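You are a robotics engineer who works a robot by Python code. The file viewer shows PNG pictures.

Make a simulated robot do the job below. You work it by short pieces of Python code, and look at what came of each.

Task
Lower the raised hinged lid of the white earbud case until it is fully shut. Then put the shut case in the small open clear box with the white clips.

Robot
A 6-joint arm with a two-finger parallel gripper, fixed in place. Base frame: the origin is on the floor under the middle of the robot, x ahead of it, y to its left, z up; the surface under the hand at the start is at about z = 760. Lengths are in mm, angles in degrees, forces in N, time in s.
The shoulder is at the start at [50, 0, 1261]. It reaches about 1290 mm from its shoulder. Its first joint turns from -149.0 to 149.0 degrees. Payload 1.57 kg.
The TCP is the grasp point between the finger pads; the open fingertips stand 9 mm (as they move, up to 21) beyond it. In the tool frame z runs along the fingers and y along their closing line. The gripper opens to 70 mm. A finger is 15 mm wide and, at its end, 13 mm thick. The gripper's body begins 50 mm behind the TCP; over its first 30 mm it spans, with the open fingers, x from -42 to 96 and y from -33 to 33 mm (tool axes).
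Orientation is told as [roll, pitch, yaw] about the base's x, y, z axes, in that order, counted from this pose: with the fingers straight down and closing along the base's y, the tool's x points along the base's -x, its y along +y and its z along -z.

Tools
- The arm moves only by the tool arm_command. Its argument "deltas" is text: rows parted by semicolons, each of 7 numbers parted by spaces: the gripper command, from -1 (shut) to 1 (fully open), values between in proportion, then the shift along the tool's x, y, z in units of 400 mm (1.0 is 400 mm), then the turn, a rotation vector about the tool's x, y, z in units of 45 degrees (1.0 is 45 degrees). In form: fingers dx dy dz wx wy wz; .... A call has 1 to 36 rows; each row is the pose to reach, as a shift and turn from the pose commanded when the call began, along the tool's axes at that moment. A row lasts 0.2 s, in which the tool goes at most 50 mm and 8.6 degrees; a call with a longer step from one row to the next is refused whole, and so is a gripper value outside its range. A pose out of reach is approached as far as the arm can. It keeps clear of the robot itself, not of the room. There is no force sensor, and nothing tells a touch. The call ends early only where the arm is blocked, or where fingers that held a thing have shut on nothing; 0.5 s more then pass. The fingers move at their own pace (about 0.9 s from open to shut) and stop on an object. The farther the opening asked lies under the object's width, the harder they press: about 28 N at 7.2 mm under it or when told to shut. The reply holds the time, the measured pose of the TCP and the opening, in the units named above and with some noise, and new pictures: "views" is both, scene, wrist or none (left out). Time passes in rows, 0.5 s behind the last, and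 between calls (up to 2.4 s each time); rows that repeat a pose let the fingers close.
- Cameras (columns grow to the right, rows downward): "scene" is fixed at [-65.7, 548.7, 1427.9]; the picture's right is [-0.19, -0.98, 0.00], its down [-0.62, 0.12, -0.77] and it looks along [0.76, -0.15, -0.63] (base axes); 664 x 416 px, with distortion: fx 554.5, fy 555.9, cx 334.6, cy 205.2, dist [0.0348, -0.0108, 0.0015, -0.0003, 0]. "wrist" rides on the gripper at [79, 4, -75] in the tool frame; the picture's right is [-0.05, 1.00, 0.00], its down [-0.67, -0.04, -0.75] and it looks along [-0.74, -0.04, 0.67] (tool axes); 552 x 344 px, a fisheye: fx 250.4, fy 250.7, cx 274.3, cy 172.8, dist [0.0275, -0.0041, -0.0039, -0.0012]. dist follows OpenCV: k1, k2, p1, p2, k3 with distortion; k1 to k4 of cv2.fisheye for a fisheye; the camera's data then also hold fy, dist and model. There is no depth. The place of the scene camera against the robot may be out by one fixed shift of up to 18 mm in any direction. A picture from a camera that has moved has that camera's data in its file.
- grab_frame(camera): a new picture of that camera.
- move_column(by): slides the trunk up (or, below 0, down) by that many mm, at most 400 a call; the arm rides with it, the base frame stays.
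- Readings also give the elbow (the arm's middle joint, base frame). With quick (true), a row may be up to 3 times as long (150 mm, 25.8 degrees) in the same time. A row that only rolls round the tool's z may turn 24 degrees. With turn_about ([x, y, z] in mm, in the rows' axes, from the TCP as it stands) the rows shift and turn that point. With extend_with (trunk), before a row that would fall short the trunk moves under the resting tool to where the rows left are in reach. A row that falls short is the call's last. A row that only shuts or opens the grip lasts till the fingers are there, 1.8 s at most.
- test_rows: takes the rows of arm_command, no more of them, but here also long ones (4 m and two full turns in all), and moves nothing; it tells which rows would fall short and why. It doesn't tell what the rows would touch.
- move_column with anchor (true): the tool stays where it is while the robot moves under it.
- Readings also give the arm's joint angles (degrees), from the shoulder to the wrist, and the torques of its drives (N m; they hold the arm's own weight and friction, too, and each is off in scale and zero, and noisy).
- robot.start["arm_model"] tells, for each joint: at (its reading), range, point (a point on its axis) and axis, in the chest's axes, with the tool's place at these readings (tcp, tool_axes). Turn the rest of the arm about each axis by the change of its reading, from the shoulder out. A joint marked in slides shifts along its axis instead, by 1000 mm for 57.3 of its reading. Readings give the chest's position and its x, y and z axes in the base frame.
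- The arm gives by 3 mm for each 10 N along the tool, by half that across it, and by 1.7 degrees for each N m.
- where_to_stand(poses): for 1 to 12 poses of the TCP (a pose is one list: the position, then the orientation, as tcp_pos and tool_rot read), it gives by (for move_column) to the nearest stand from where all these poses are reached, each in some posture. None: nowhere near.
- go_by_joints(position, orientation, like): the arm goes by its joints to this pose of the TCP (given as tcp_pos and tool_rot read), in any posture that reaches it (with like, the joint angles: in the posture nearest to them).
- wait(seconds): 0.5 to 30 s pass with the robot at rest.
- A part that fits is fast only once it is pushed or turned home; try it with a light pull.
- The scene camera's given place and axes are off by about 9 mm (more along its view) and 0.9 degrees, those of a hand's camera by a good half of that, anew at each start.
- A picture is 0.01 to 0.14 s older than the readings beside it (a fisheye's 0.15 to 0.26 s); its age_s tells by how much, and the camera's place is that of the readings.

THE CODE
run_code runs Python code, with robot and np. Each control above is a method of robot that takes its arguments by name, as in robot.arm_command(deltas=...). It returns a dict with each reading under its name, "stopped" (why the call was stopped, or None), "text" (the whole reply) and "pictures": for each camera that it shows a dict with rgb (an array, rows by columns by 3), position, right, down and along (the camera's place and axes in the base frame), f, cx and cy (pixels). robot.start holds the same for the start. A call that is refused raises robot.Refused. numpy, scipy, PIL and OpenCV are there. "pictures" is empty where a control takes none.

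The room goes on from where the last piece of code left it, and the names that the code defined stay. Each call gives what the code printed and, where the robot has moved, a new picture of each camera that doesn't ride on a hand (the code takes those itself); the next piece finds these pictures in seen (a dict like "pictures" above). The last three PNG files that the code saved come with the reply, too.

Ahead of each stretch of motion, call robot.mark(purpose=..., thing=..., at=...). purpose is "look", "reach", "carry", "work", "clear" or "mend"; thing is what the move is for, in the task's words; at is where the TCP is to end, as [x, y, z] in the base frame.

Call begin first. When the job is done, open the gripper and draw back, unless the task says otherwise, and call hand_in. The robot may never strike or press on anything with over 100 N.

Request:
begin()

```text
The code runs in /workdir/runs/start0.
t: 0.0
tcp_pos: [701.1, 338.0, 1073.6]
tool_rot: [0.1, 0.0, 0.1]
opening: 69.5
joint angles: [-27.4, 0.0, 7.1, 7.4, 0.0, -90.0, 27.4]
joint torques: [0.04, 0.0, -0.36, 0.22, 0.01, -0.01, 0.0]
elbow: [613.3, 292.1, 1260.9]
trunk travel left (down, up): [-756.0, 214.0]
chest position: [0.1, -0.2, 1260.6]
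chest axes: [[1.0, -0.0002, -0.0001], [0.0002, 1.0, 0.0], [0.0001, 0.0, 1.0]]
at 0 s; pictures: scene
```

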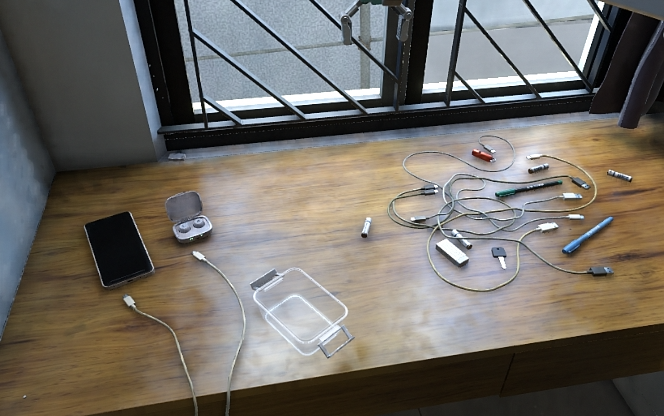

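```python
import pprint
from PIL import Image
s=robot.start
for k,v in s.items():
    if k!='pictures': print(k, v)
for k,p in s['pictures'].items():
    print(k,{a:b for a,b in p.items() if a!='rgb'})
sc=robot.grab_frame(camera='scene'); w=robot.grab_frame(camera='wrist')
print(sc['text']); print(w['text'])
P=sc['pictures']['scene']; W=w['pictures']['wrist']
print({a:b for a,b in W.items() if a!='rgb'})
Image.fromarray(P['rgb']).crop((140,170,260,270)).resize((1200,1000),Image.BICUBIC).save('a.png')
Image.fromarray(P['rgb']).crop((230,250,370,370)).resize((1120,960),Image.BICUBIC).save('b.png')
Image.fromarray(W['rgb']).resize((1104,688),Image.BICUBIC).save('c.png')
```

```text
stopped None
text t: 0.0
tcp_pos: [701.1, 338.0, 1073.6]
tool_rot: [0.1, 0.0, 0.1]
opening: 69.5
joint angles: [-27.4, 0.0, 7.1, 7.4, 0.0, -90.0, 27.4]
joint torques: [0.04, 0.0, -0.36, 0.22, 0.01, -0.01, 0.0]
elbow: [613.3, 292.1, 1260.9]
trunk travel left (down, up): [-756.0, 214.0]
chest position: [0.1, -0.2, 1260.6]
chest axes: [[1.0, -0.0002, -0.0001], [0.0002, 1.0, 0.0], [0.0001, 0.0, 1.0]]
t 0.0
tcp_pos [701.1, 338.0, 1073.6]
tool_rot [0.1, 0.0, 0.1]
opening 69.5
joint angles [-27.4, 0.0, 7.1, 7.4, 0.0, -90.0, 27.4]
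joint torques [0.04, 0.0, -0.36, 0.22, 0.01, -0.01, 0.0]
elbow [613.3, 292.1, 1260.9]
trunk travel left (down, up) [-756.0, 214.0]
chest position [0.1, -0.2, 1260.6]
chest axes [[1.0, -0.0002, -0.0001], [0.0002, 1.0, 0.0], [0.0001, 0.0, 1.0]]
arm_model {'at': [-27.37, 0.0, 7.11, 7.44, 0.01, -89.96, 27.37], 'range': [[-147.0, 147.0], [0.0, 0.0], [0.0, 18.0], [0.0, 18.0], [-164.0, 164.0], [-115.0, 115.0], [-172.0, 172.0]], 'point': [[49.9, -0.1, -109.8], [49.9, -0.1, 0.2], [479.8, 222.5, 0.2], [612.9, 291.4, 0.2], [612.9, 291.4, 0.2], [701.7, 337.4, 0.2], [701.7, 337.4, -64.8]], 'axis': [[0.0001, 0.0, -1.0], [0.0, 0.0, 0.0], [0.8881, 0.4597, 0.0001], [0.8881, 0.4597, 0.0001], [0.8881, 0.4597, 0.0001], [0.4597, -0.8881, -0.0001], [0.0007, 0.0005, -1.0]], 'slides': [False, False, True, True, False, False, False], 'tcp': [701.8, 337.5, -185.9], 'tool_axes': [[-1.0, 0.0001, -0.0007], [0.0001, 1.0, 0.0005], [0.0007, 0.0005, -1.0]]}
scene {'position': array([ -65.7,  548.7, 1427.9]), 'right': array([-0.1932, -0.9812,  0.    ]), 'down': array([-0.6213,  0.1223, -0.774 ]), 'along': array([ 0.7594, -0.1495, -0.6332]), 'f': 554.5, 'cx': 334.6, 'cy': 205.2, 'fy': 555.9, 'dist': array([ 0.0348, -0.0108,  0.0015, -0.0003,  0.    ]), 'model': 'radial', 'age_s': 0.11}
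wrist {'position': array([ 621.5,  341.7, 1150.3]), 'right': array([5.320e-02, 9.986e-01, 7.000e-04]), 'down': array([ 0.665, -0.036,  0.746]), 'along': array([ 0.745 , -0.0392, -0.6659]), 'f': 250.4, 'cx': 274.3, 'cy': 172.8, 'fy': 250.7, 'dist': array([ 0.0275, -0.0041, -0.0039, -0.0012]), 'model': 'fisheye', 'age_s': 0.232}
taken
taken
{'position': array([ 621.5,  341.7, 1150.3]), 'right': array([5.320e-02, 9.986e-01, 7.000e-04]), 'down': array([ 0.665, -0.036,  0.746]), 'along': array([ 0.745 , -0.0392, -0.6659]), 'f': 250.4, 'cx': 274.3, 'cy': 172.8, 'fy': 250.7, 'dist': array([ 0.0275, -0.0041, -0.0039, -0.0012]), 'model': 'fisheye', 'age_s': 0.232}
at 0 s; pictures: a.png, b.png, c.png
```

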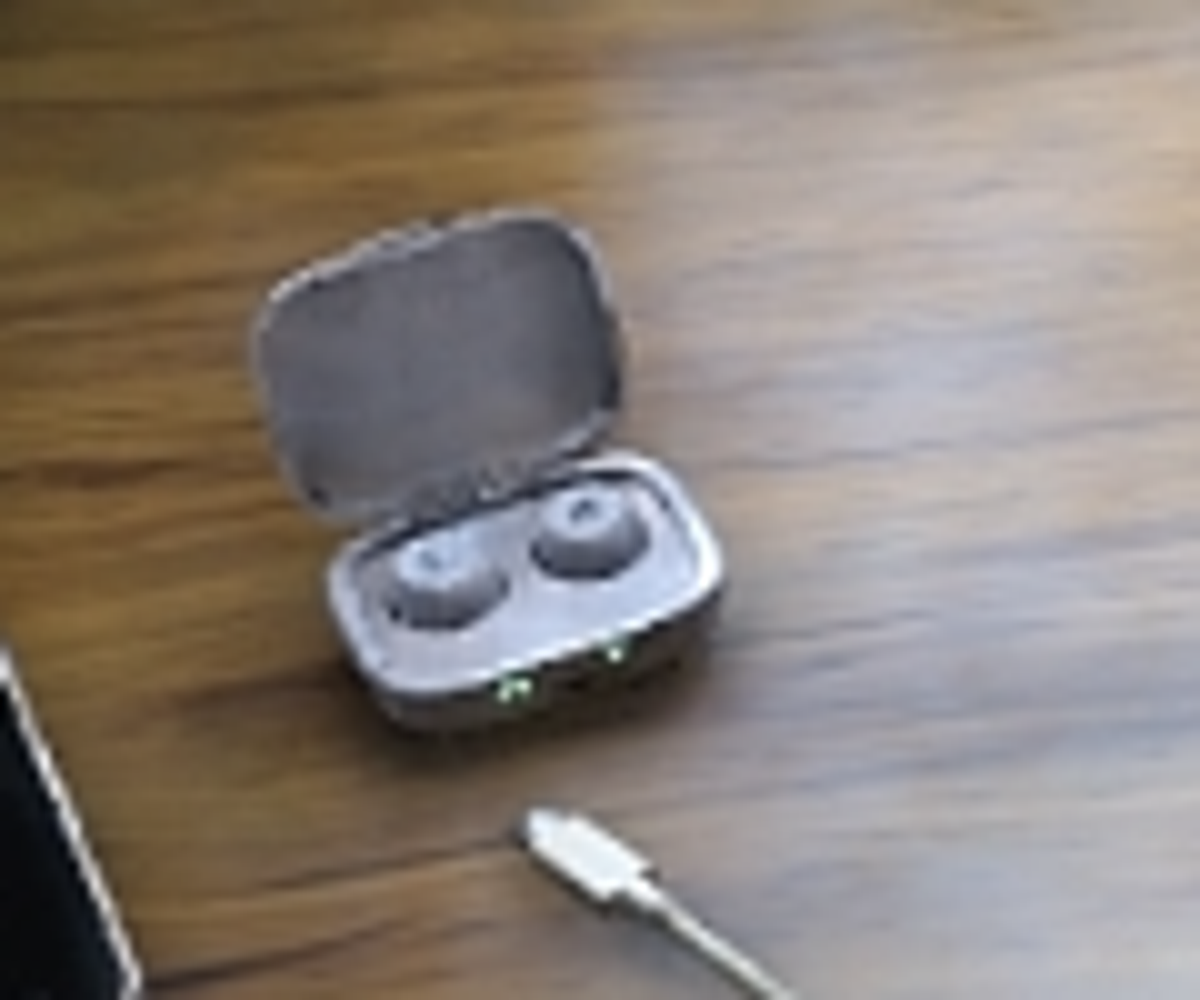

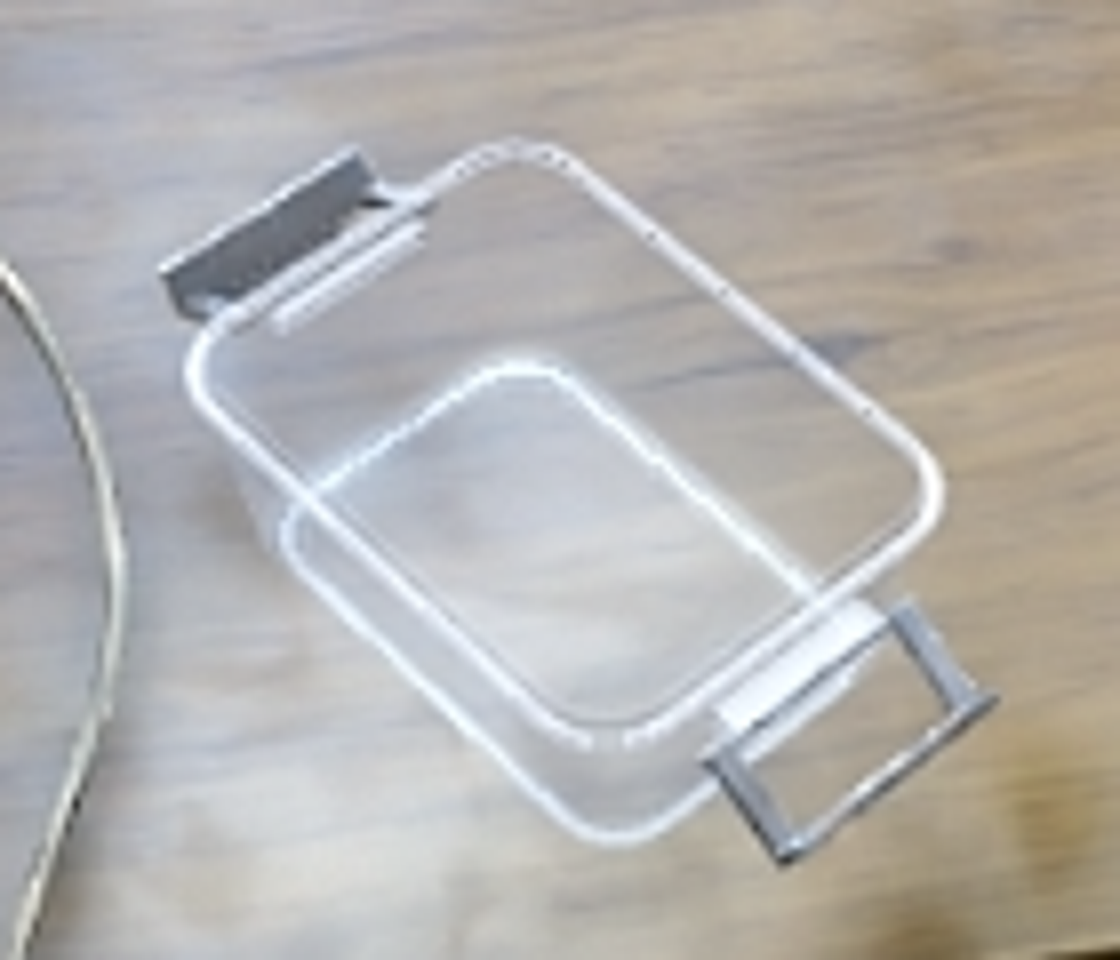

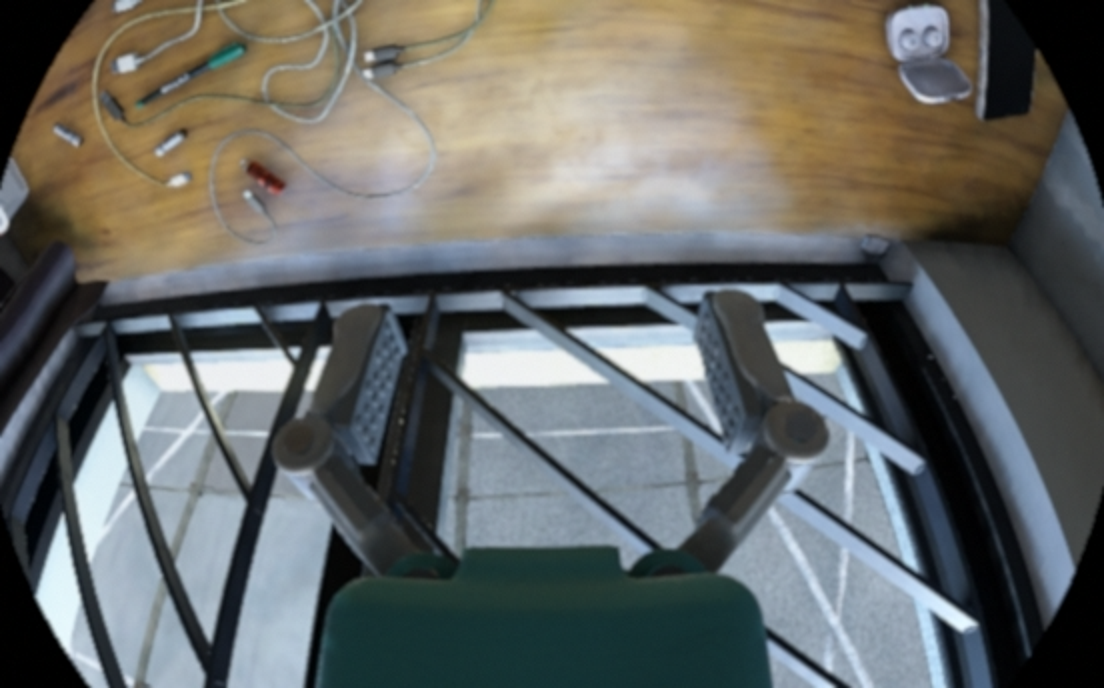

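```python
import cv2
from scipy.spatial.transform import Rotation as Rot
def K(p): return np.array([[p['f'],0,p['cx']],[0,p['fy'],p['cy']],[0,0,1.]])
def Rm(p):
    R=np.array([p['right'],p['down'],p['along']]).T
    u,_,v=np.linalg.svd(R); return u@v
def ray(p,uv):
    uv=np.array(uv,float).reshape(-1,1,2)
    if p['model']=='fisheye': n=cv2.fisheye.undistortPoints(uv,K(p),np.array(p['dist'],float))
    else: n=cv2.undistortPoints(uv,K(p),np.array(p['dist'],float))
    n=n.reshape(-1,2); d=np.c_[n,np.ones(len(n))]@Rm(p).T
    return d/np.linalg.norm(d,axis=1)[:,None]
def proj(p,X):
    X=np.array(X,float).reshape(-1,3); c=(X-p['position'])@Rm(p)
    if p['model']=='fisheye': u,_=cv2.fisheye.projectPoints(c.reshape(-1,1,3),np.zeros(3),np.zeros(3),K(p),np.array(p['dist'],float))
    else: u,_=cv2.projectPoints(c.reshape(-1,1,3),np.zeros(3),np.zeros(3),K(p),np.array(p['dist'],float))
    return u.reshape(-1,2)
def onz(p,uv,z):
    d=ray(p,uv); t=(z-p['position'][2])/d[:,2]; return p['position']+d*t[:,None]
def tri(obs):
    A=np.zeros((3,3));b=np.zeros(3)
    for p,uv in obs:
        d=ray(p,uv)[0];M=np.eye(3)-np.outer(d,d);A+=M;b+=M@p['position']
    X=np.linalg.solve(A,b)
    return X,[np.round(proj(p,X)[0]-uv,1) for p,uv in obs]
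def avg(cam,n=8):
    ps=[robot.grab_frame(camera=cam)['pictures'][cam] for _ in range(n)]
    p=dict(ps[-1]); p['rgb']=np.mean([q['rgb'] for q in ps],0).round().astype(np.uint8)
    for k in ['position','right','down','along']: p[k]=np.mean([q[k] for q in ps],0)
    return p
def crop(p,box,s,name,pts=None,gamma=1):
    im=p['rgb']
    if gamma!=1: im=(255*(im/255.)**gamma).astype(np.uint8)
    x0,y0,x1,y1=box
    a=np.array(Image.fromarray(im).crop(box).resize(((x1-x0)*s,(y1-y0)*s),Image.BICUBIC))
    if pts is not None:
        for u in pts:
            cv2.circle(a,(int(round((u[0]-x0+.5)*s)),int(round((u[1]-y0+.5)*s))),1,(255,0,0),-1)
    Image.fromarray(a).save(name)
np.set_printoptions(precision=1,suppress=True)
S0=avg('scene');W0=avg('wrist')
crop(W0,(425,0,505,70),14,'a.png')
crop(S0,(150,180,230,255),14,'b.png')
crop(S0,(320,0,430,60),10,'c.png',pts=proj(S0,[[701.1,338,1073.6],[701.1,373,1064.6],[701.1,303,1064.6]]))
print(onz(S0,[[192,229]],780), onz(S0,[[300,325]],760))
```

```text
[[695.3 653.1 780. ]] [[467.2 496.8 760. ]]
at 0 s; pictures: a.png, b.png, c.png
```

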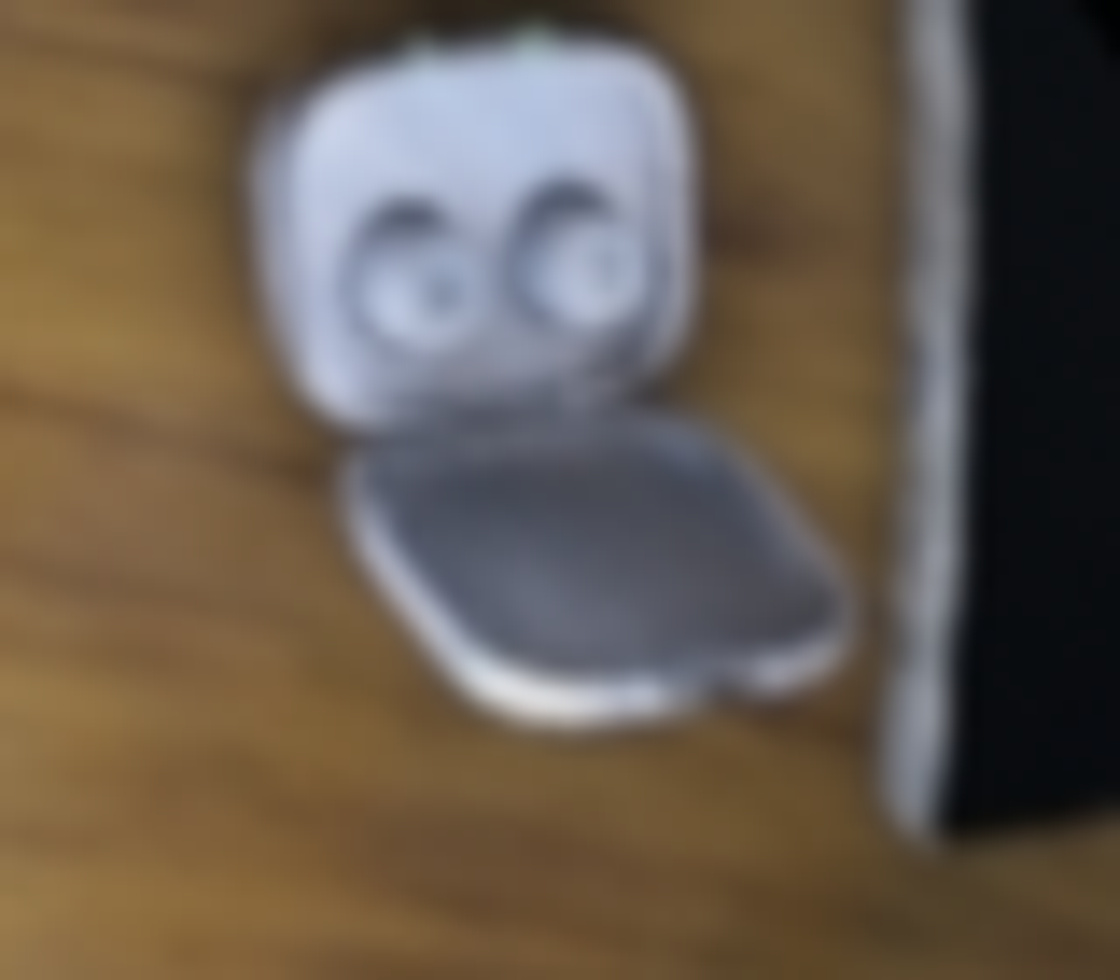

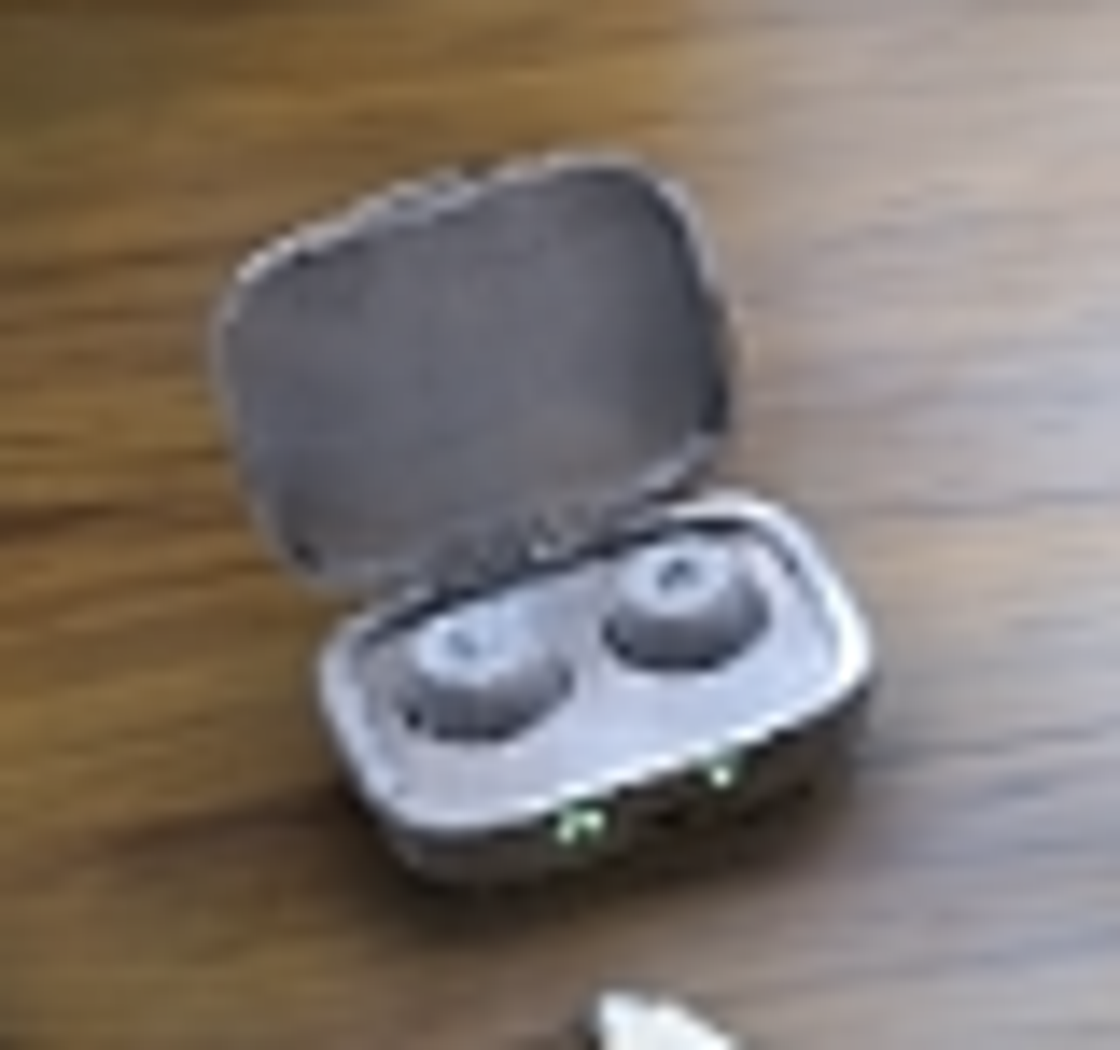

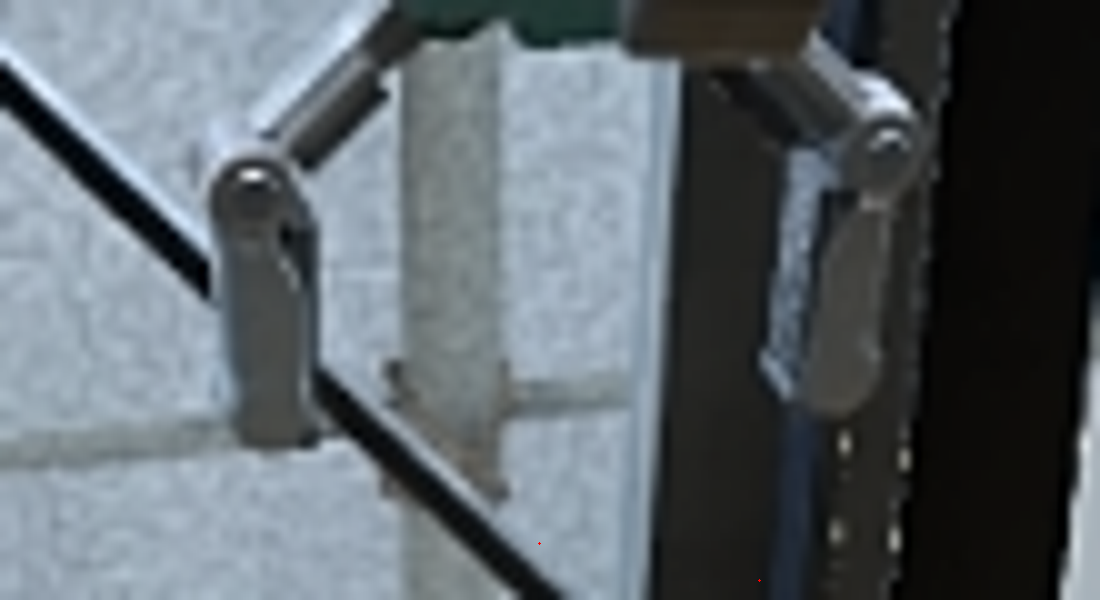

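```python
def c2(box,s,x,y): return np.array([box[0]+x/s-.5,box[1]+y/s-.5])
bw=(425,0);bs=(150,180)
for n,a,b in [('budL',(608,262),(465,642)),('budR',(443,290),(678,575)),('ledL',(532,38),(580,822)),('ledR',(422,48),(720,772)),('notch',(725,690),(440,185))]:
    print(n,tri([(W0,c2(bw,14,*a)),(S0,c2(bs,14,*b))]))
crop(W0,(10,0,260,140),5,'a.png')
crop(S0,(380,120,650,300),5,'b.png')
crop(W0,(120,120,440,300),4,'c.png',pts=proj(W0,[[701.1+dx,338+dy,1064.6] for dx in(-7.5,7.5) for dy in (-34.75,34.75)]))
```

```text
budL (array([680.3, 657.8, 792.2]), [array([5.2, 5. ]), array([5.3, 4.4])])
budR (array([688.7, 632.8, 792.6]), [array([4.9, 4.6]), array([4.9, 3.9])])
ledL (array([656.5, 645.8, 782.8]), [array([5.1, 4.6]), array([5.2, 4. ])])
ledR (array([661.5, 629. , 783.9]), [array([5.2, 4.5]), array([5.1, 3.8])])
notch (array([718.8, 655.9, 833.1]), [array([4.5, 5.1]), array([4.4, 4.5])])
at 0 s; pictures: a.png, b.png, c.png
```

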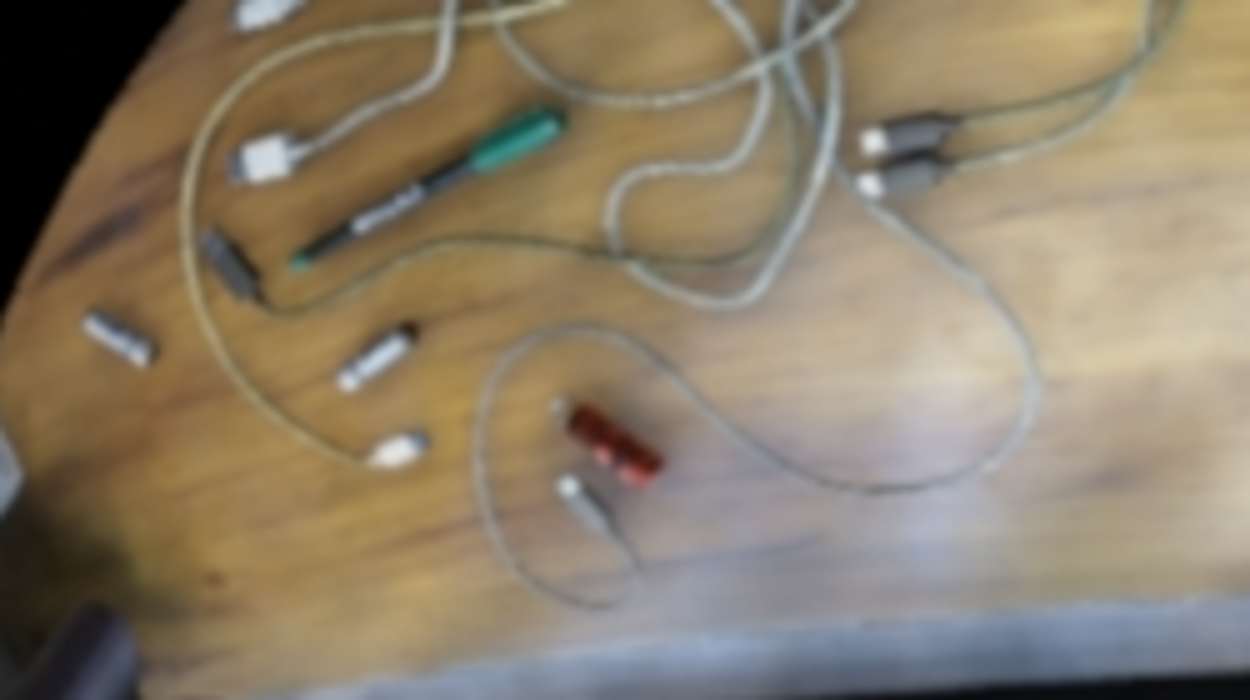

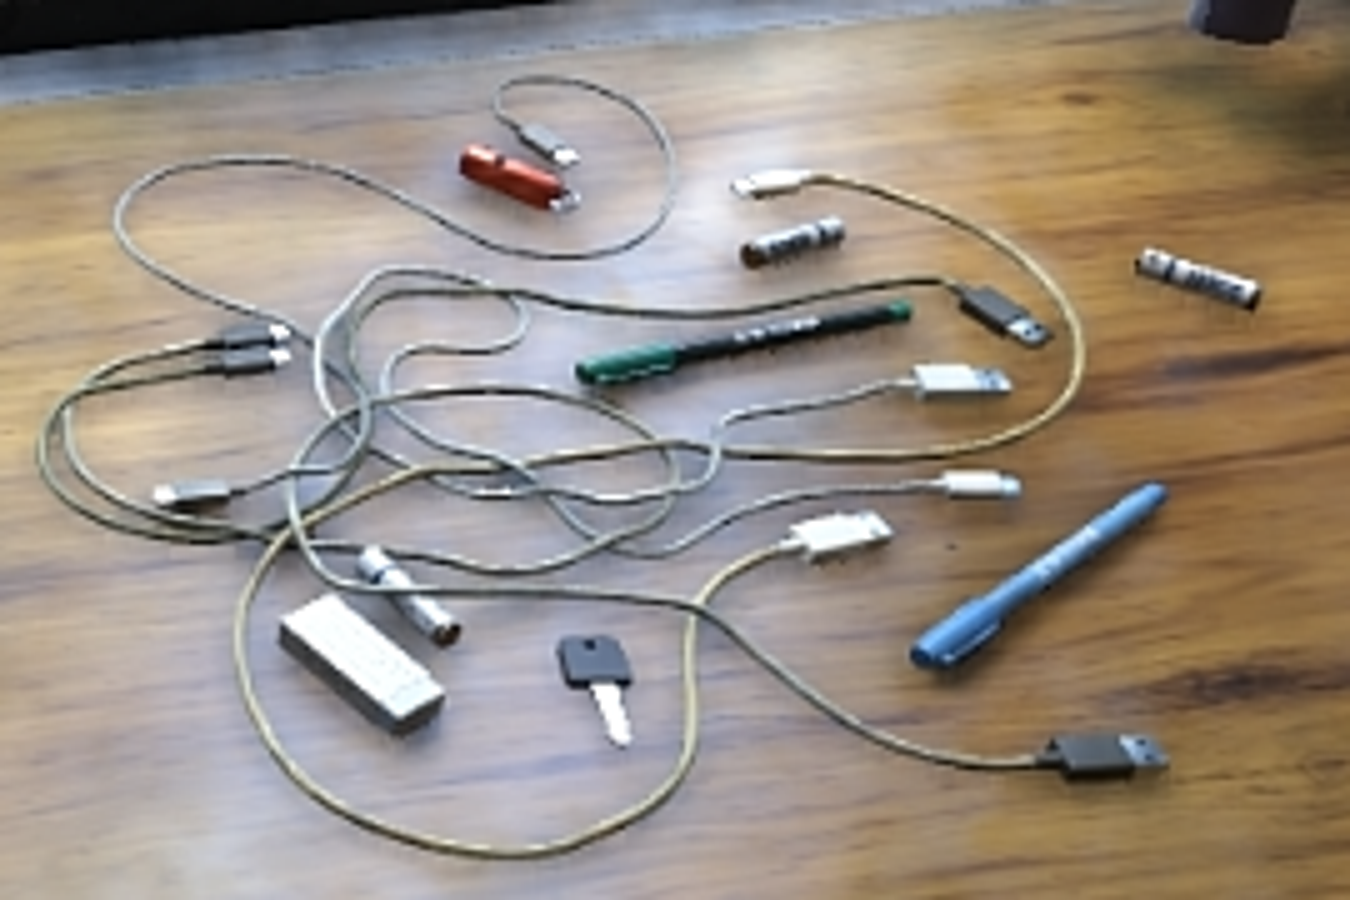

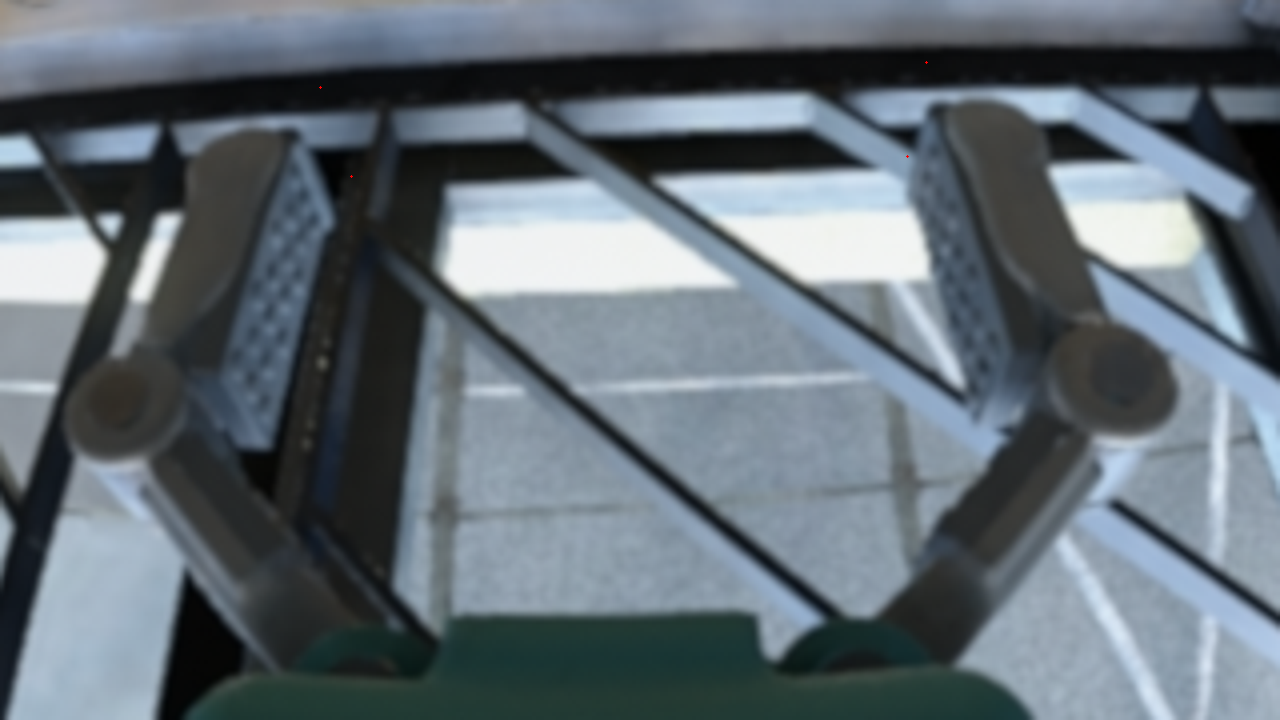

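```python
from scipy.optimize import least_squares
R0=np.diag([-1.,1,-1])
def toolR(rpy): return Rot.from_euler('xyz',rpy,degrees=True).as_matrix()@R0
Rt0=toolR(s['tool_rot']); T0=np.array(s['tcp_pos'])
print('mount',Rt0.T@(W0['position']-T0)); 
with np.printoptions(precision=4): print(Rt0.T@Rm(W0))
bw2=(10,0);bs2=(380,120)
tr={}
for n,a,b in [('budL',(608,262),(465,642)),('budR',(443,290),(678,575)),('ledL',(532,38),(580,822)),('ledR',(422,48),(720,772)),('notch',(725,690),(440,185))]:
    tr[n]={'W0':c2(bw,14,*a),'S0':c2(bs,14,*b)}
for n,a,b in [('pl1',(873,141),(281,356)),('pl2',(869,185),(279,333)),('pl3',(568,486),(566,156)),('red',(614,446),(512,178)),('bat1',(378,358),(793,242)),('bat2',(120,339),(1197,279)),('pentip',(299,263),(900,311)),('pencap',(517,141),(627,365)),('usbw',(267,159),(945,380)),('plw',(393,452),(775,181)),('cross',(620,257),(515,292)),('knot',(214,579),(1078,98))]:
    tr[n]={'W0':c2(bw2,5,*a),'S0':c2(bs2,5,*b)}
hts={'pl1':4,'pl2':4,'pl3':4,'red':6,'bat1':5,'bat2':5,'pentip':5,'pencap':6,'usbw':6,'plw':4,'cross':4,'knot':0}
crop(W0,(420,20,540,140),8,'a.png',gamma=.7)
crop(S0,(40,130,220,300),6,'b.png',gamma=.7)
```

```text
mount [ 79.6   4.  -76.7]
[[-0.0549 -0.6649 -0.7449]
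 [ 0.9985 -0.0358 -0.0417]
 [ 0.001  -0.7461  0.6659]]
at 0 s; pictures: a.png, b.png
```

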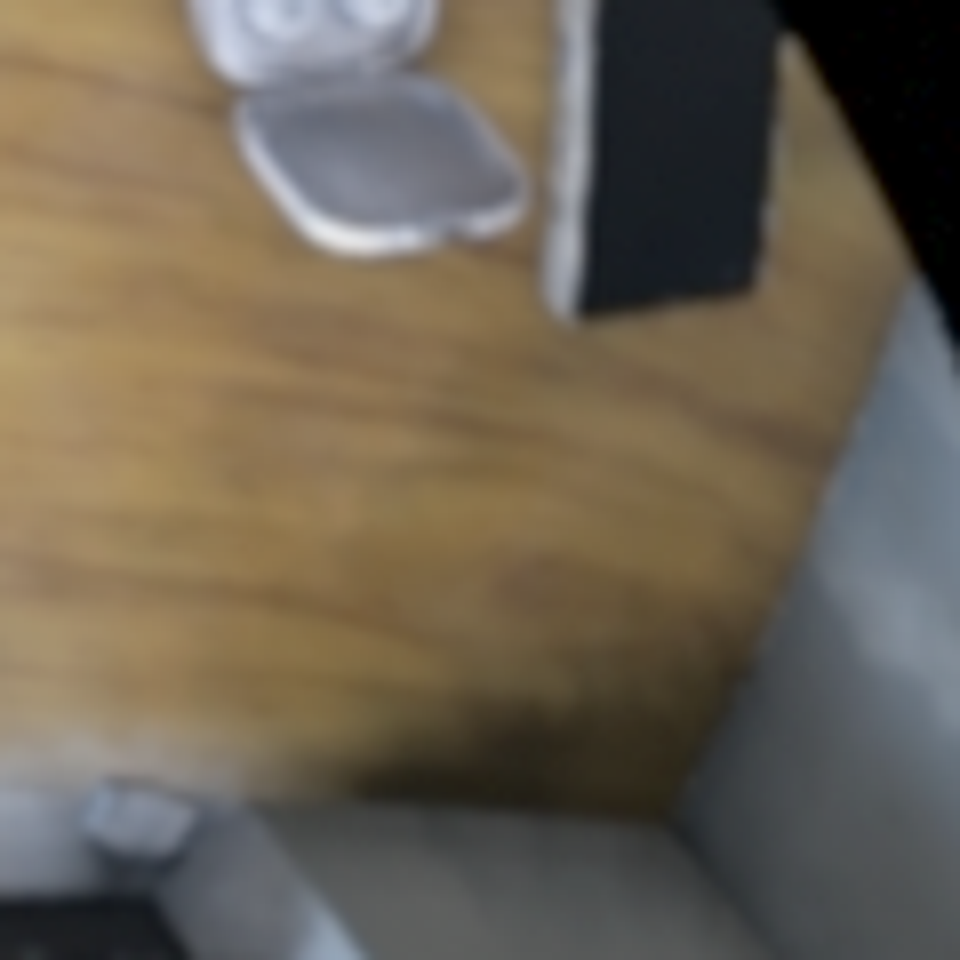

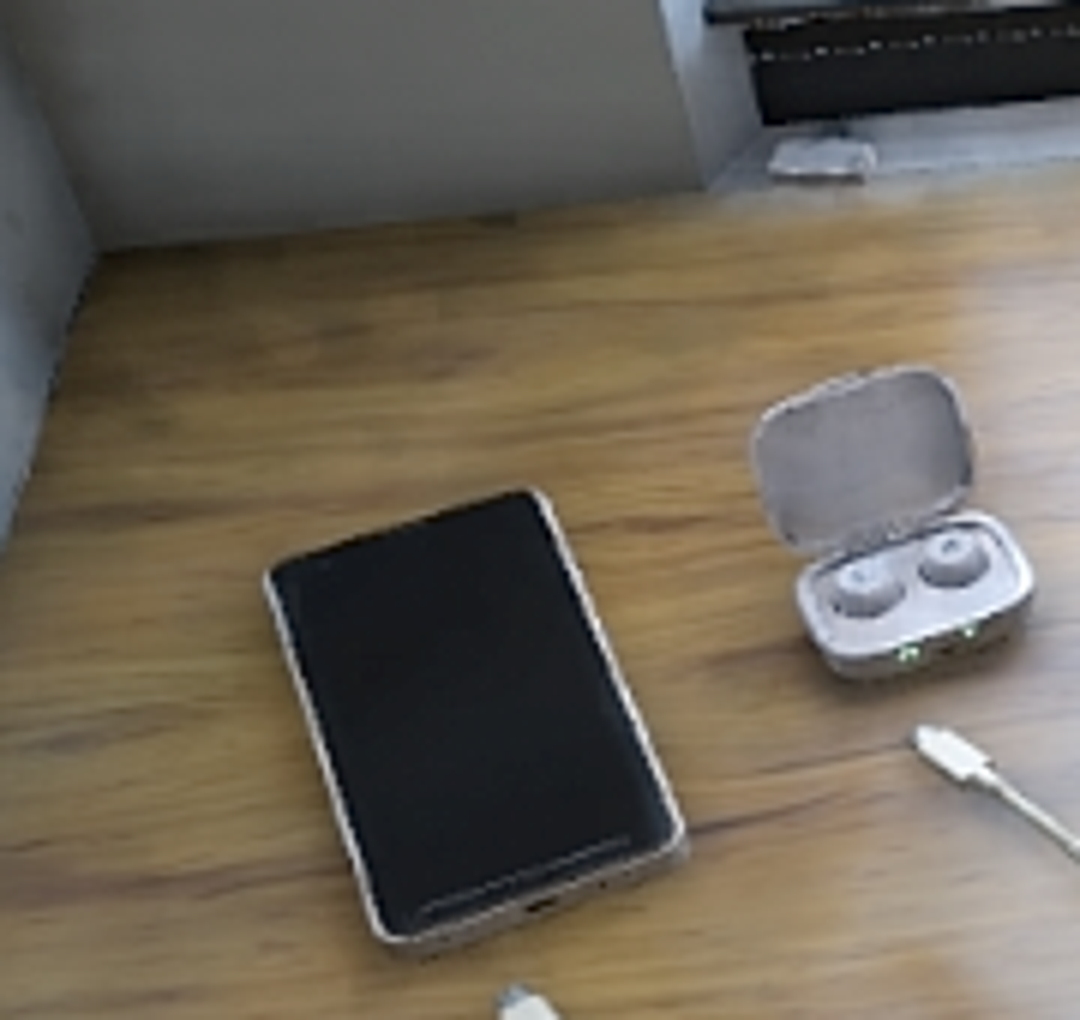

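```python
tr['corner']={'W0':c2((420,20),8,668,822),'S0':c2((40,130),6,99,253)};hts['corner']=0
tr['sill']={'W0':c2((420,20),8,140,822),'S0':c2((40,130),6,822,157)}
views={'S0':S0,'W0':W0}
poses={'S0':(T0,Rt0),'W0':(T0,Rt0)}
# tool-fixed observations: (view, kind, side, uv)
tobs=[('W0','knuck',-1,c2((120,120),4,120,407)),('W0','knuck',1,c2((120,120),4,1117,376)),
      ('S0','knuck',1,c2((320,0),10,254,190)),('S0','knuck',-1,c2((320,0),10,884,150)),
      ('W0','tip',-1,c2((120,120),4,296,132)),('W0','tip',1,c2((120,120),4,932,105)),
      ('W0','tipb',-1,c2((120,120),4,335,222)),('W0','tipb',1,c2((120,120),4,908,195)),
      ('S0','tip',1,c2((320,0),10,320,444)),('S0','tip',-1,c2((320,0),10,785,402))]
def corr(p,x):
    q=dict(p);R=Rm(p)
    d=x[0:6] if p['model']!='fisheye' else x[6:12]
    q['position']=p['position']+R@d[:3]
    R2=R@Rot.from_rotvec(np.radians(d[3:6])).as_matrix()
    q['right'],q['down'],q['along']=R2.T
    return q
def bundle(verbose=True,zs=4):
    names=list(tr)
    X0=[tri([(views[v],uv) for v,uv in tr[n].items()])[0] for n in names]
    x0=np.r_[np.zeros(12),760,9,42,-28,7,np.ravel(X0)]
    def res(x,rep=False):
        V={k:corr(p,x) for k,p in views.items()}
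        r=[x[0:3]/[10,10,13],x[3:6]/.7,x[6:9]/[3,3,4],x[9:12]/.45,[(x[12]-760)/zs,(x[13]-9)/2,(x[14]-42)/5,(x[15]+28)/10,(x[16]-8)/1.]]
        for i,n in enumerate(names):
            X=x[17+3*i:20+3*i]
            e=[(proj(V[v],X)[0]-uv) for v,uv in tr[n].items()]
            r+= [a/.5 for a in e]
            if n in hts: r.append([(X[2]-x[12]-hts[n])/1.5])
            if rep: print(n,X,*e)
        for v,k,sd,uv in tobs:
            T,R=poses[v]
            l={'knuck':[x[13],sd*x[14],x[15]],'tip':[7.5,sd*35,x[16]],'tipb':[-7.5,sd*35,x[16]]}[k]
            e=proj(V[v],T+R@l)[0]-uv
            r.append(e/(2 if v[0]=='W' else .7))
            if rep: print(v,k,sd,e)
        return np.concatenate(r)
    o=least_squares(res,x0,loss='soft_l1',f_scale=2)
    if verbose: res(o.x,True)
    sd=np.sqrt(np.diag(np.linalg.inv(o.jac.T@o.jac)))
    with np.printoptions(precision=2): print(o.x[:17],o.cost); print(sd[:20])
    return o.x,{n:o.x[17+3*i:20+3*i] for i,n in enumerate(names)}
xc,PT=bundle()
Sc=corr(S0,xc)
bb=(230,250)
bot=[c2(bb,8,*u) for u in [(330,480),(470,385),(580,390),(800,580),(850,680),(680,810),(560,810),(310,585)]]
print(onz(Sc,bot,xc[12]+2))
top=[c2(bb,8,*u) for u in [(230,320),(450,175),(600,185),(900,435),(900,555),(680,715),(530,700),(220,420)]]
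for h in (40,45,50,55): 
    q=onz(Sc,top,xc[12]+h);print(h,q.mean(0))
print(onz(Sc,bot,xc[12]+2).mean(0))
```

```text
budL [673.6 656.7 778. ] [0.2 0.2] [0.2 0.2]
budR [682.4 632.3 777.5] [-0. -0.] [-0. -0.]
ledL [649.6 644.8 769. ] [0.1 0.1] [0.1 0.1]
ledR [654.8 628.4 769.4] [0.1 0.1] [0.1 0.1]
notch [712.5 654.8 818.2] [-0.5 -0.5] [-0.5 -0.5]
pl1 [706.5 201.1 761.8] [-0.1 -0. ] [-0.1 -0. ]
pl2 [720.7 196.7 761.5] [ 0.1 -0.1] [ 0.1 -0.2]
pl3 [811.   43.7 761.9] [ 0. -0.] [ 0. -0.]
red [797.2  73.  764.1] [0.1 0. ] [0.1 0. ]
bat1 [738.6 -18.9 762.6] [-0.1 -0. ] [-0.1 -0. ]
bat2 [ 688.6 -159.7  762.8] [ 0.1 -0.1] [ 0.1 -0.1]
pentip [691.  -38.5 762.2] [-0.1 -0.1] [-0.1 -0.1]
pencap [676.4  78.1 763.8] [-0. -0.] [-0. -0.]
usbw [647.6 -32.7 763.8] [-0. -0.] [-0. -0.]
plw [779.2 -32.2 762.2] [ 0.3 -0.1] [ 0.2 -0.1]
cross [727.1 101.2 762.1] [-0.4  0.1] [-0.4  0.3]
knot [ 817.7 -188.3  758.2] [0.1 0.1] [0.  0.1]
corner [897.3 899.7 758. ] [0.1 0.2] [0.1 0.2]
sill [904.3 675.1 763.4] [-0. -0.] [-0. -0.]
W0 knuck -1 [0.  0.4]
W0 knuck 1 [0.8 0.2]
S0 knuck 1 [0.2 0.2]
S0 knuck -1 [-0.2  0.1]
W0 tip -1 [ 1.4 -0.1]
W0 tip 1 [-1.4 -0.3]
W0 tipb -1 [ 0.  -0.6]
W0 tipb 1 [-0.3  0.4]
S0 tip 1 [-0.1 -0.4]
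S0 tip -1 [0.2 0.4]
[  1.44  10.88  28.61  -0.62   0.16  -0.54   0.99  -3.25   1.67   0.41
   0.05   0.23 757.87   8.44  45.31 -29.72   7.41] 10.311897915241962
[5.09 5.33 7.53 0.34 0.33 0.22 0.67 1.08 1.46 0.35 0.26 0.26 3.37 1.31
 0.76 1.37 1.01 2.96 3.44 3.57]
[[484.2 530.8 759.9]
 [501.9 502.7 759.9]
 [496.9 482.6 759.9]
 [446.  450.1 759.9]
 [422.9 445.4 759.9]
 [401.8 479.2 759.9]
 [405.6 499.4 759.9]
 [461.  536.7 759.9]]
40 [456.2 490.9 797.9]
45 [452.  491.4 802.9]
50 [447.8 491.8 807.9]
55 [443.6 492.2 812.9]
[452.5 490.9 759.9]
at 0 s; pictures: none, as the robot has not moved
```

```python
def sdrr(q,a,b,r):
    d=np.abs(q)-[a-r,b-r]
    return np.linalg.norm(np.maximum(d,0),axis=1)+np.minimum(d.max(1),0)-r
def R2(a): a=np.radians(a);return np.array([[np.cos(a),-np.sin(a)],[np.sin(a),np.cos(a)]])
def fitrr(Q,x0):
    o=least_squares(lambda x:sdrr((Q[:,:2]-x[:2])@R2(x[2]),x[3]/2,x[4]/2,x[5]),x0);return o.x,np.abs(o.fun).max()
top=[c2(bb,8,*u) for u in [(230,320),(330,255),(450,175),(520,150),(600,190),(720,290),(900,435),(933,490),(900,555),(800,625),(680,715),(610,742),(530,700),(400,582),(220,420),(194,372)]]
bot=[c2(bb,8,*u) for u in [(330,482),(400,434),(470,387),(525,367),(580,392),(700,495),(800,580),(850,680),(680,810),(615,838),(560,810),(440,700),(310,585),(287,540)]]
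print('rim',fitrr(onz(Sc,top,803),[452,491,30,100,70,10]))
print('bot',fitrr(onz(Sc,bot,760),[452,491,30,100,70,10]))
cs=[c2(bs,14,*u) for u in [(322,680),(345,750),(385,815),(450,835),(560,805),(680,765),(800,720),(862,670),(850,600),(800,530),(740,492),(680,505),(360,620)]]
for z in (770,773,776): print('case',z,fitrr(onz(Sc,cs,z),[675,643,18,46,60,12]))
Wc=corr(W0,xc)
cw=[c2(bw,14,*u) for u in [(480,48),(600,42),(670,80),(695,180),(693,300),(660,375),(340,420),(305,350),(292,220),(310,110),(370,65)]]
for z in (770,773,776): print('casew',z,fitrr(onz(Wc,cw,z),[675,643,18,46,60,12]))
print('phone',onz(Sc,[c2((40,130),6,*u) for u in [(535,485),(265,570),(380,945),(690,840)]],770))
print('plug',onz(Sc,[c2((40,130),6,*u) for u in [(915,735),(990,775)]],762))
print('wall',onz(Sc,[[56,172],[0,340],[157,161],[500,122]],758))
```

```text
rim (array([452.3, 491.1,  32.8, 118.1,  83. ,  14.6]), np.float64(0.9523878716936913))
bot (array([451.1, 491.4,  33.1,  97. ,  63.8,  12. ]), np.float64(0.6721290757103979))
case 770 (array([677. , 643.2,  20.4,  44.6,  60.5,  11.9]), np.float64(0.9639972070788563))
case 773 (array([673.5, 642.7,  20.4,  44.4,  60.3,  11.9]), np.float64(0.9594027749289182))
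case 776 (array([670.1, 642.3,  20.4,  44.2,  60. ,  11.8]), np.float64(0.9548375794331427))
casew 770 (array([675.2, 645.5,  18.3,  48. ,  62.5,  15.2]), np.float64(0.4370713255541485))
casew 773 (array([674.8, 643.1,  18.3,  47.6,  62. ,  15.1]), np.float64(0.4335895751880905))
casew 776 (array([674.3, 640.7,  18.3,  47.3,  61.5,  15. ]), np.float64(0.43010862563054353))
phone [[740.  750.7 770. ]
 [715.7 820.9 770. ]
 [565.  772.3 770. ]
 [587.5 699.3 770. ]]
plug [[624.2 644.1 762. ]
 [605.2 624.5 762. ]]
wall [[896.7 899.7 758. ]
 [502.7 901.7 758. ]
 [900.3 713.4 758. ]
 [918.6 -20.2 758. ]]
at 0 s; pictures: none, as the robot has not moved
```

```python
cmd={'T':T0.copy(),'yaw':0.0,'g':1.0}
def rows(path):
    Rc=toolR([0,0,cmd['yaw']]);out=[]
    for g,T,yaw in path:
        d=Rc.T@(np.array(T,float)-cmd['T'])/400
        w=np.degrees(Rot.from_matrix(Rc.T@toolR([0,0,yaw])).as_rotvec())/45
        out.append(' '.join('%.5f'%v for v in [g,*d,*w]))
    return '; '.join(out)
def line(T,yaw,g,n,frm=None,ease=True):
    g0,Ta,ya=frm if frm else (cmd['g'],cmd['T'],cmd['yaw'])
    out=[]
    for i in range(1,n+1):
        u=i/n
        if ease: u=.5*u+.5*(3*u*u-2*u**3)
        out.append((g,np.array(Ta)+(np.array(T)-Ta)*u,ya+(yaw-ya)*u))
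    return out
p=line([715,560,890],19.5,-1,9)
print(robot.test_rows(deltas=rows(p))['text'])
print(robot.where_to_stand(poses=[[715,560,890,0,0,19.5]])['text'])
print(robot.where_to_stand(poses=[[715,560,890,0,0,19.5],[735,664,830,0,0,19.5],[674,643,778,0,0,19.5],[452,491,780,0,0,-57]])['text'])
```

```text
would fall short: row 1, 2, 3, 4, 5, 6, 7, 8, 9 (row 1: the arm can't take that pose from this posture; short by 20.0 mm and 1.0 degrees; no clear posture reaches the last pose from here; with extend_with the robot looks for a place from which the rows are in reach)
by: None
by: None
at 0 s; pictures: scene
```

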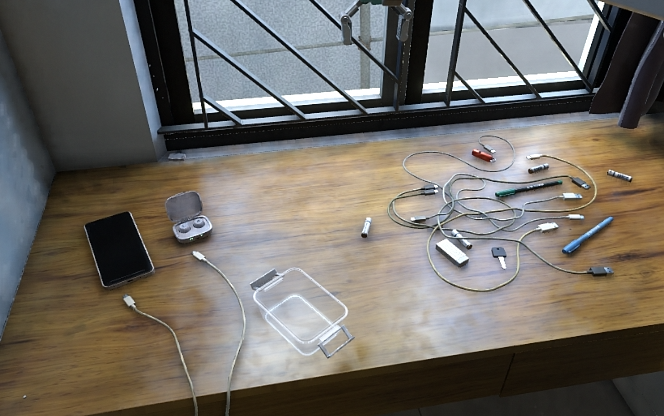

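```python
def tst(T,yaw,n=9,**k):
    try: print(T,yaw,'->',robot.test_rows(deltas=rows(line(T,yaw,1,n)),**k)['text'])
    except Exception as e: print('ERR',e)
z=T0[2]
tst([715,560,z],19.5)
tst([735,664,z],19.5)
tst([452,491,z],-57)
for dz in (2,5,10,20,40,-10): tst([701,338,z-dz],0,3)
tst([715,560,890],19.5,extend_with='trunk')
for ps in ([715,560,z,0,0,19.5],[715,560,z-100,0,0,19.5],[715,560,z-200,0,0,19.5],[715,560,z-150,0,0,19.5],[715,560,z-120,0,0,19.5],[674,643,z-300,0,0,19.5]):
    print(ps,robot.where_to_stand(poses=[ps])['text'])
print([m for m in dir(robot) if not m.startswith('_')])
print(robot.arm_command.__doc__, robot.move_column.__doc__)
```

```text
[715, 560, np.float64(1073.6)] 19.5 -> every row is in reach
[735, 664, np.float64(1073.6)] 19.5 -> every row is in reach
[452, 491, np.float64(1073.6)] -57 -> every row is in reach
[701, 338, np.float64(1071.6)] 0 -> every row is in reach
[701, 338, np.float64(1068.6)] 0 -> would fall short: row 2, 3 (row 2: the arm can't take that pose from this posture; short by 3.0 mm and 0.0 degrees; no clear posture reaches the last pose from here; with extend_with the robot looks for a place from which the rows are in reach)
[701, 338, np.float64(1063.6)] 0 -> would fall short: row 2, 3 (row 2: the arm can't take that pose from this posture; short by 7.0 mm and 0.0 degrees; no clear posture reaches the last pose from here; with extend_with the robot looks for a place from which the rows are in reach)
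[701, 338, np.float64(1053.6)] 0 -> would fall short: row 1, 2, 3 (row 1: the arm can't take that pose from this posture; short by 6.0 mm and 0.0 degrees; no clear posture reaches the last pose from here; with extend_with the robot looks for a place from which the rows are in reach)
[701, 338, np.float64(1033.6)] 0 -> would fall short: row 1, 2, 3 (row 1: the arm can't take that pose from this posture; short by 12.0 mm and 0.0 degrees; no clear posture reaches the last pose from here; with extend_with the robot looks for a place from which the rows are in reach)
[701, 338, np.float64(1083.6)] 0 -> would fall short: row 1, 2, 3 (row 1: the arm can't take that pose from this posture; short by 3.0 mm and 0.0 degrees; no clear posture reaches the last pose from here; with extend_with the robot looks for a place from which the rows are in reach)
[715, 560, 890] 19.5 -> would fall short: row 1, 2, 3, 4, 5, 6, 7, 8, 9 (row 1: the arm can't take that pose from this posture; short by 20.0 mm and 1.0 degrees; no clear posture reaches the last pose from here; with extend_with the robot looks for a place from which the rows are in reach)
[715, 560, np.float64(1073.6), 0, 0, 19.5] by: 0.0
[715, 560, np.float64(973.5999999999999), 0, 0, 19.5] by: -100.0
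[715, 560, np.float64(873.5999999999999), 0, 0, 19.5] by: -200.0
[715, 560, np.float64(923.5999999999999), 0, 0, 19.5] by: None
[715, 560, np.float64(953.5999999999999), 0, 0, 19.5] by: None
[674, 643, np.float64(773.5999999999999), 0, 0, 19.5] by: -300.0
['Refused', 'start']
None None
at 0 s; pictures: scene
```

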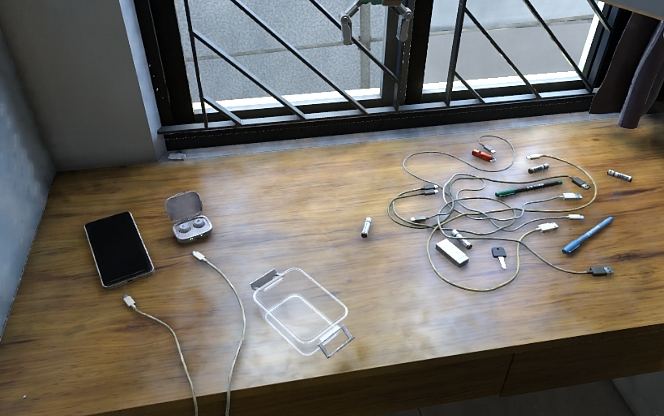

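```python
last=None
def show(r): print({k:r[k] for k in ['t','tcp_pos','tool_rot','opening','joint torques','chest position','stopped'] if k in r})
def go(path):
    global last
    r=robot.arm_command(deltas=rows(path),views='none'); last=r
    cmd['g'],cmd['T'],cmd['yaw']=path[-1][0],np.array(path[-1][1],float),path[-1][2]
    show(r); return r
def col(by):
    global last
    r=robot.move_column(by=float(by)); last=r; cmd['T']=cmd['T']+[0,0,by]; show(r); return r
def snap(i):
    views['S%d'%i]=avg('scene',6);views['W%d'%i]=avg('wrist',8)
    poses['S%d'%i]=poses['W%d'%i]=(np.array(last['tcp_pos']),toolR(last['tool_rot']))
robot.mark(purpose='reach',thing='raised lid of the white earbud case',at=[735,575,826])
go(line([735,575,T0[2]],19.5,-1,7))
snap(1)
r=col(826-T0[2]); print(r['text'])
snap(2)
crop(views['W1'],(0,0,552,344),2,'a.png')
crop(views['W2'],(0,0,552,344),2,'b.png')
```

```text
{'t': 1.9, 'tcp_pos': [736.0, 575.0, 1073.7], 'tool_rot': [-0.2, -0.1, 19.2], 'opening': 0.1, 'joint torques': [-0.58, 0.01, -0.01, 0.02, 0.12, 0.08, 0.05], 'chest position': [0.1, -0.4, 1260.6], 'stopped': None}
{'t': 5.0, 'tcp_pos': [737.4, 575.6, 827.3], 'tool_rot': [-0.1, -0.1, 19.2], 'opening': 0.1, 'joint torques': [0.21, 0.03, 0.31, 0.39, 0.02, -0.02, -0.01], 'chest position': [0.5, -0.2, 1011.8], 'stopped': None}
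t: 5.0
tcp_pos: [737.4, 575.6, 827.3]
tool_rot: [-0.1, -0.1, 19.2]
opening: 0.1
joint angles: [-40.0, 0.0, 11.8, 12.1, -0.1, -89.9, 20.7]
joint torques: [0.21, 0.03, 0.31, 0.39, 0.02, -0.02, -0.01]
elbow: [660.7, 511.8, 1015.0]
trunk travel left (down, up): [-508.0, 462.0]
chest position: [0.5, -0.2, 1011.8]
chest axes: [[1.0, -0.0002, -0.0001], [0.0002, 1.0, 0.0], [0.0001, 0.0, 1.0]]
at 5 s; pictures: scene, a.png, b.png
```

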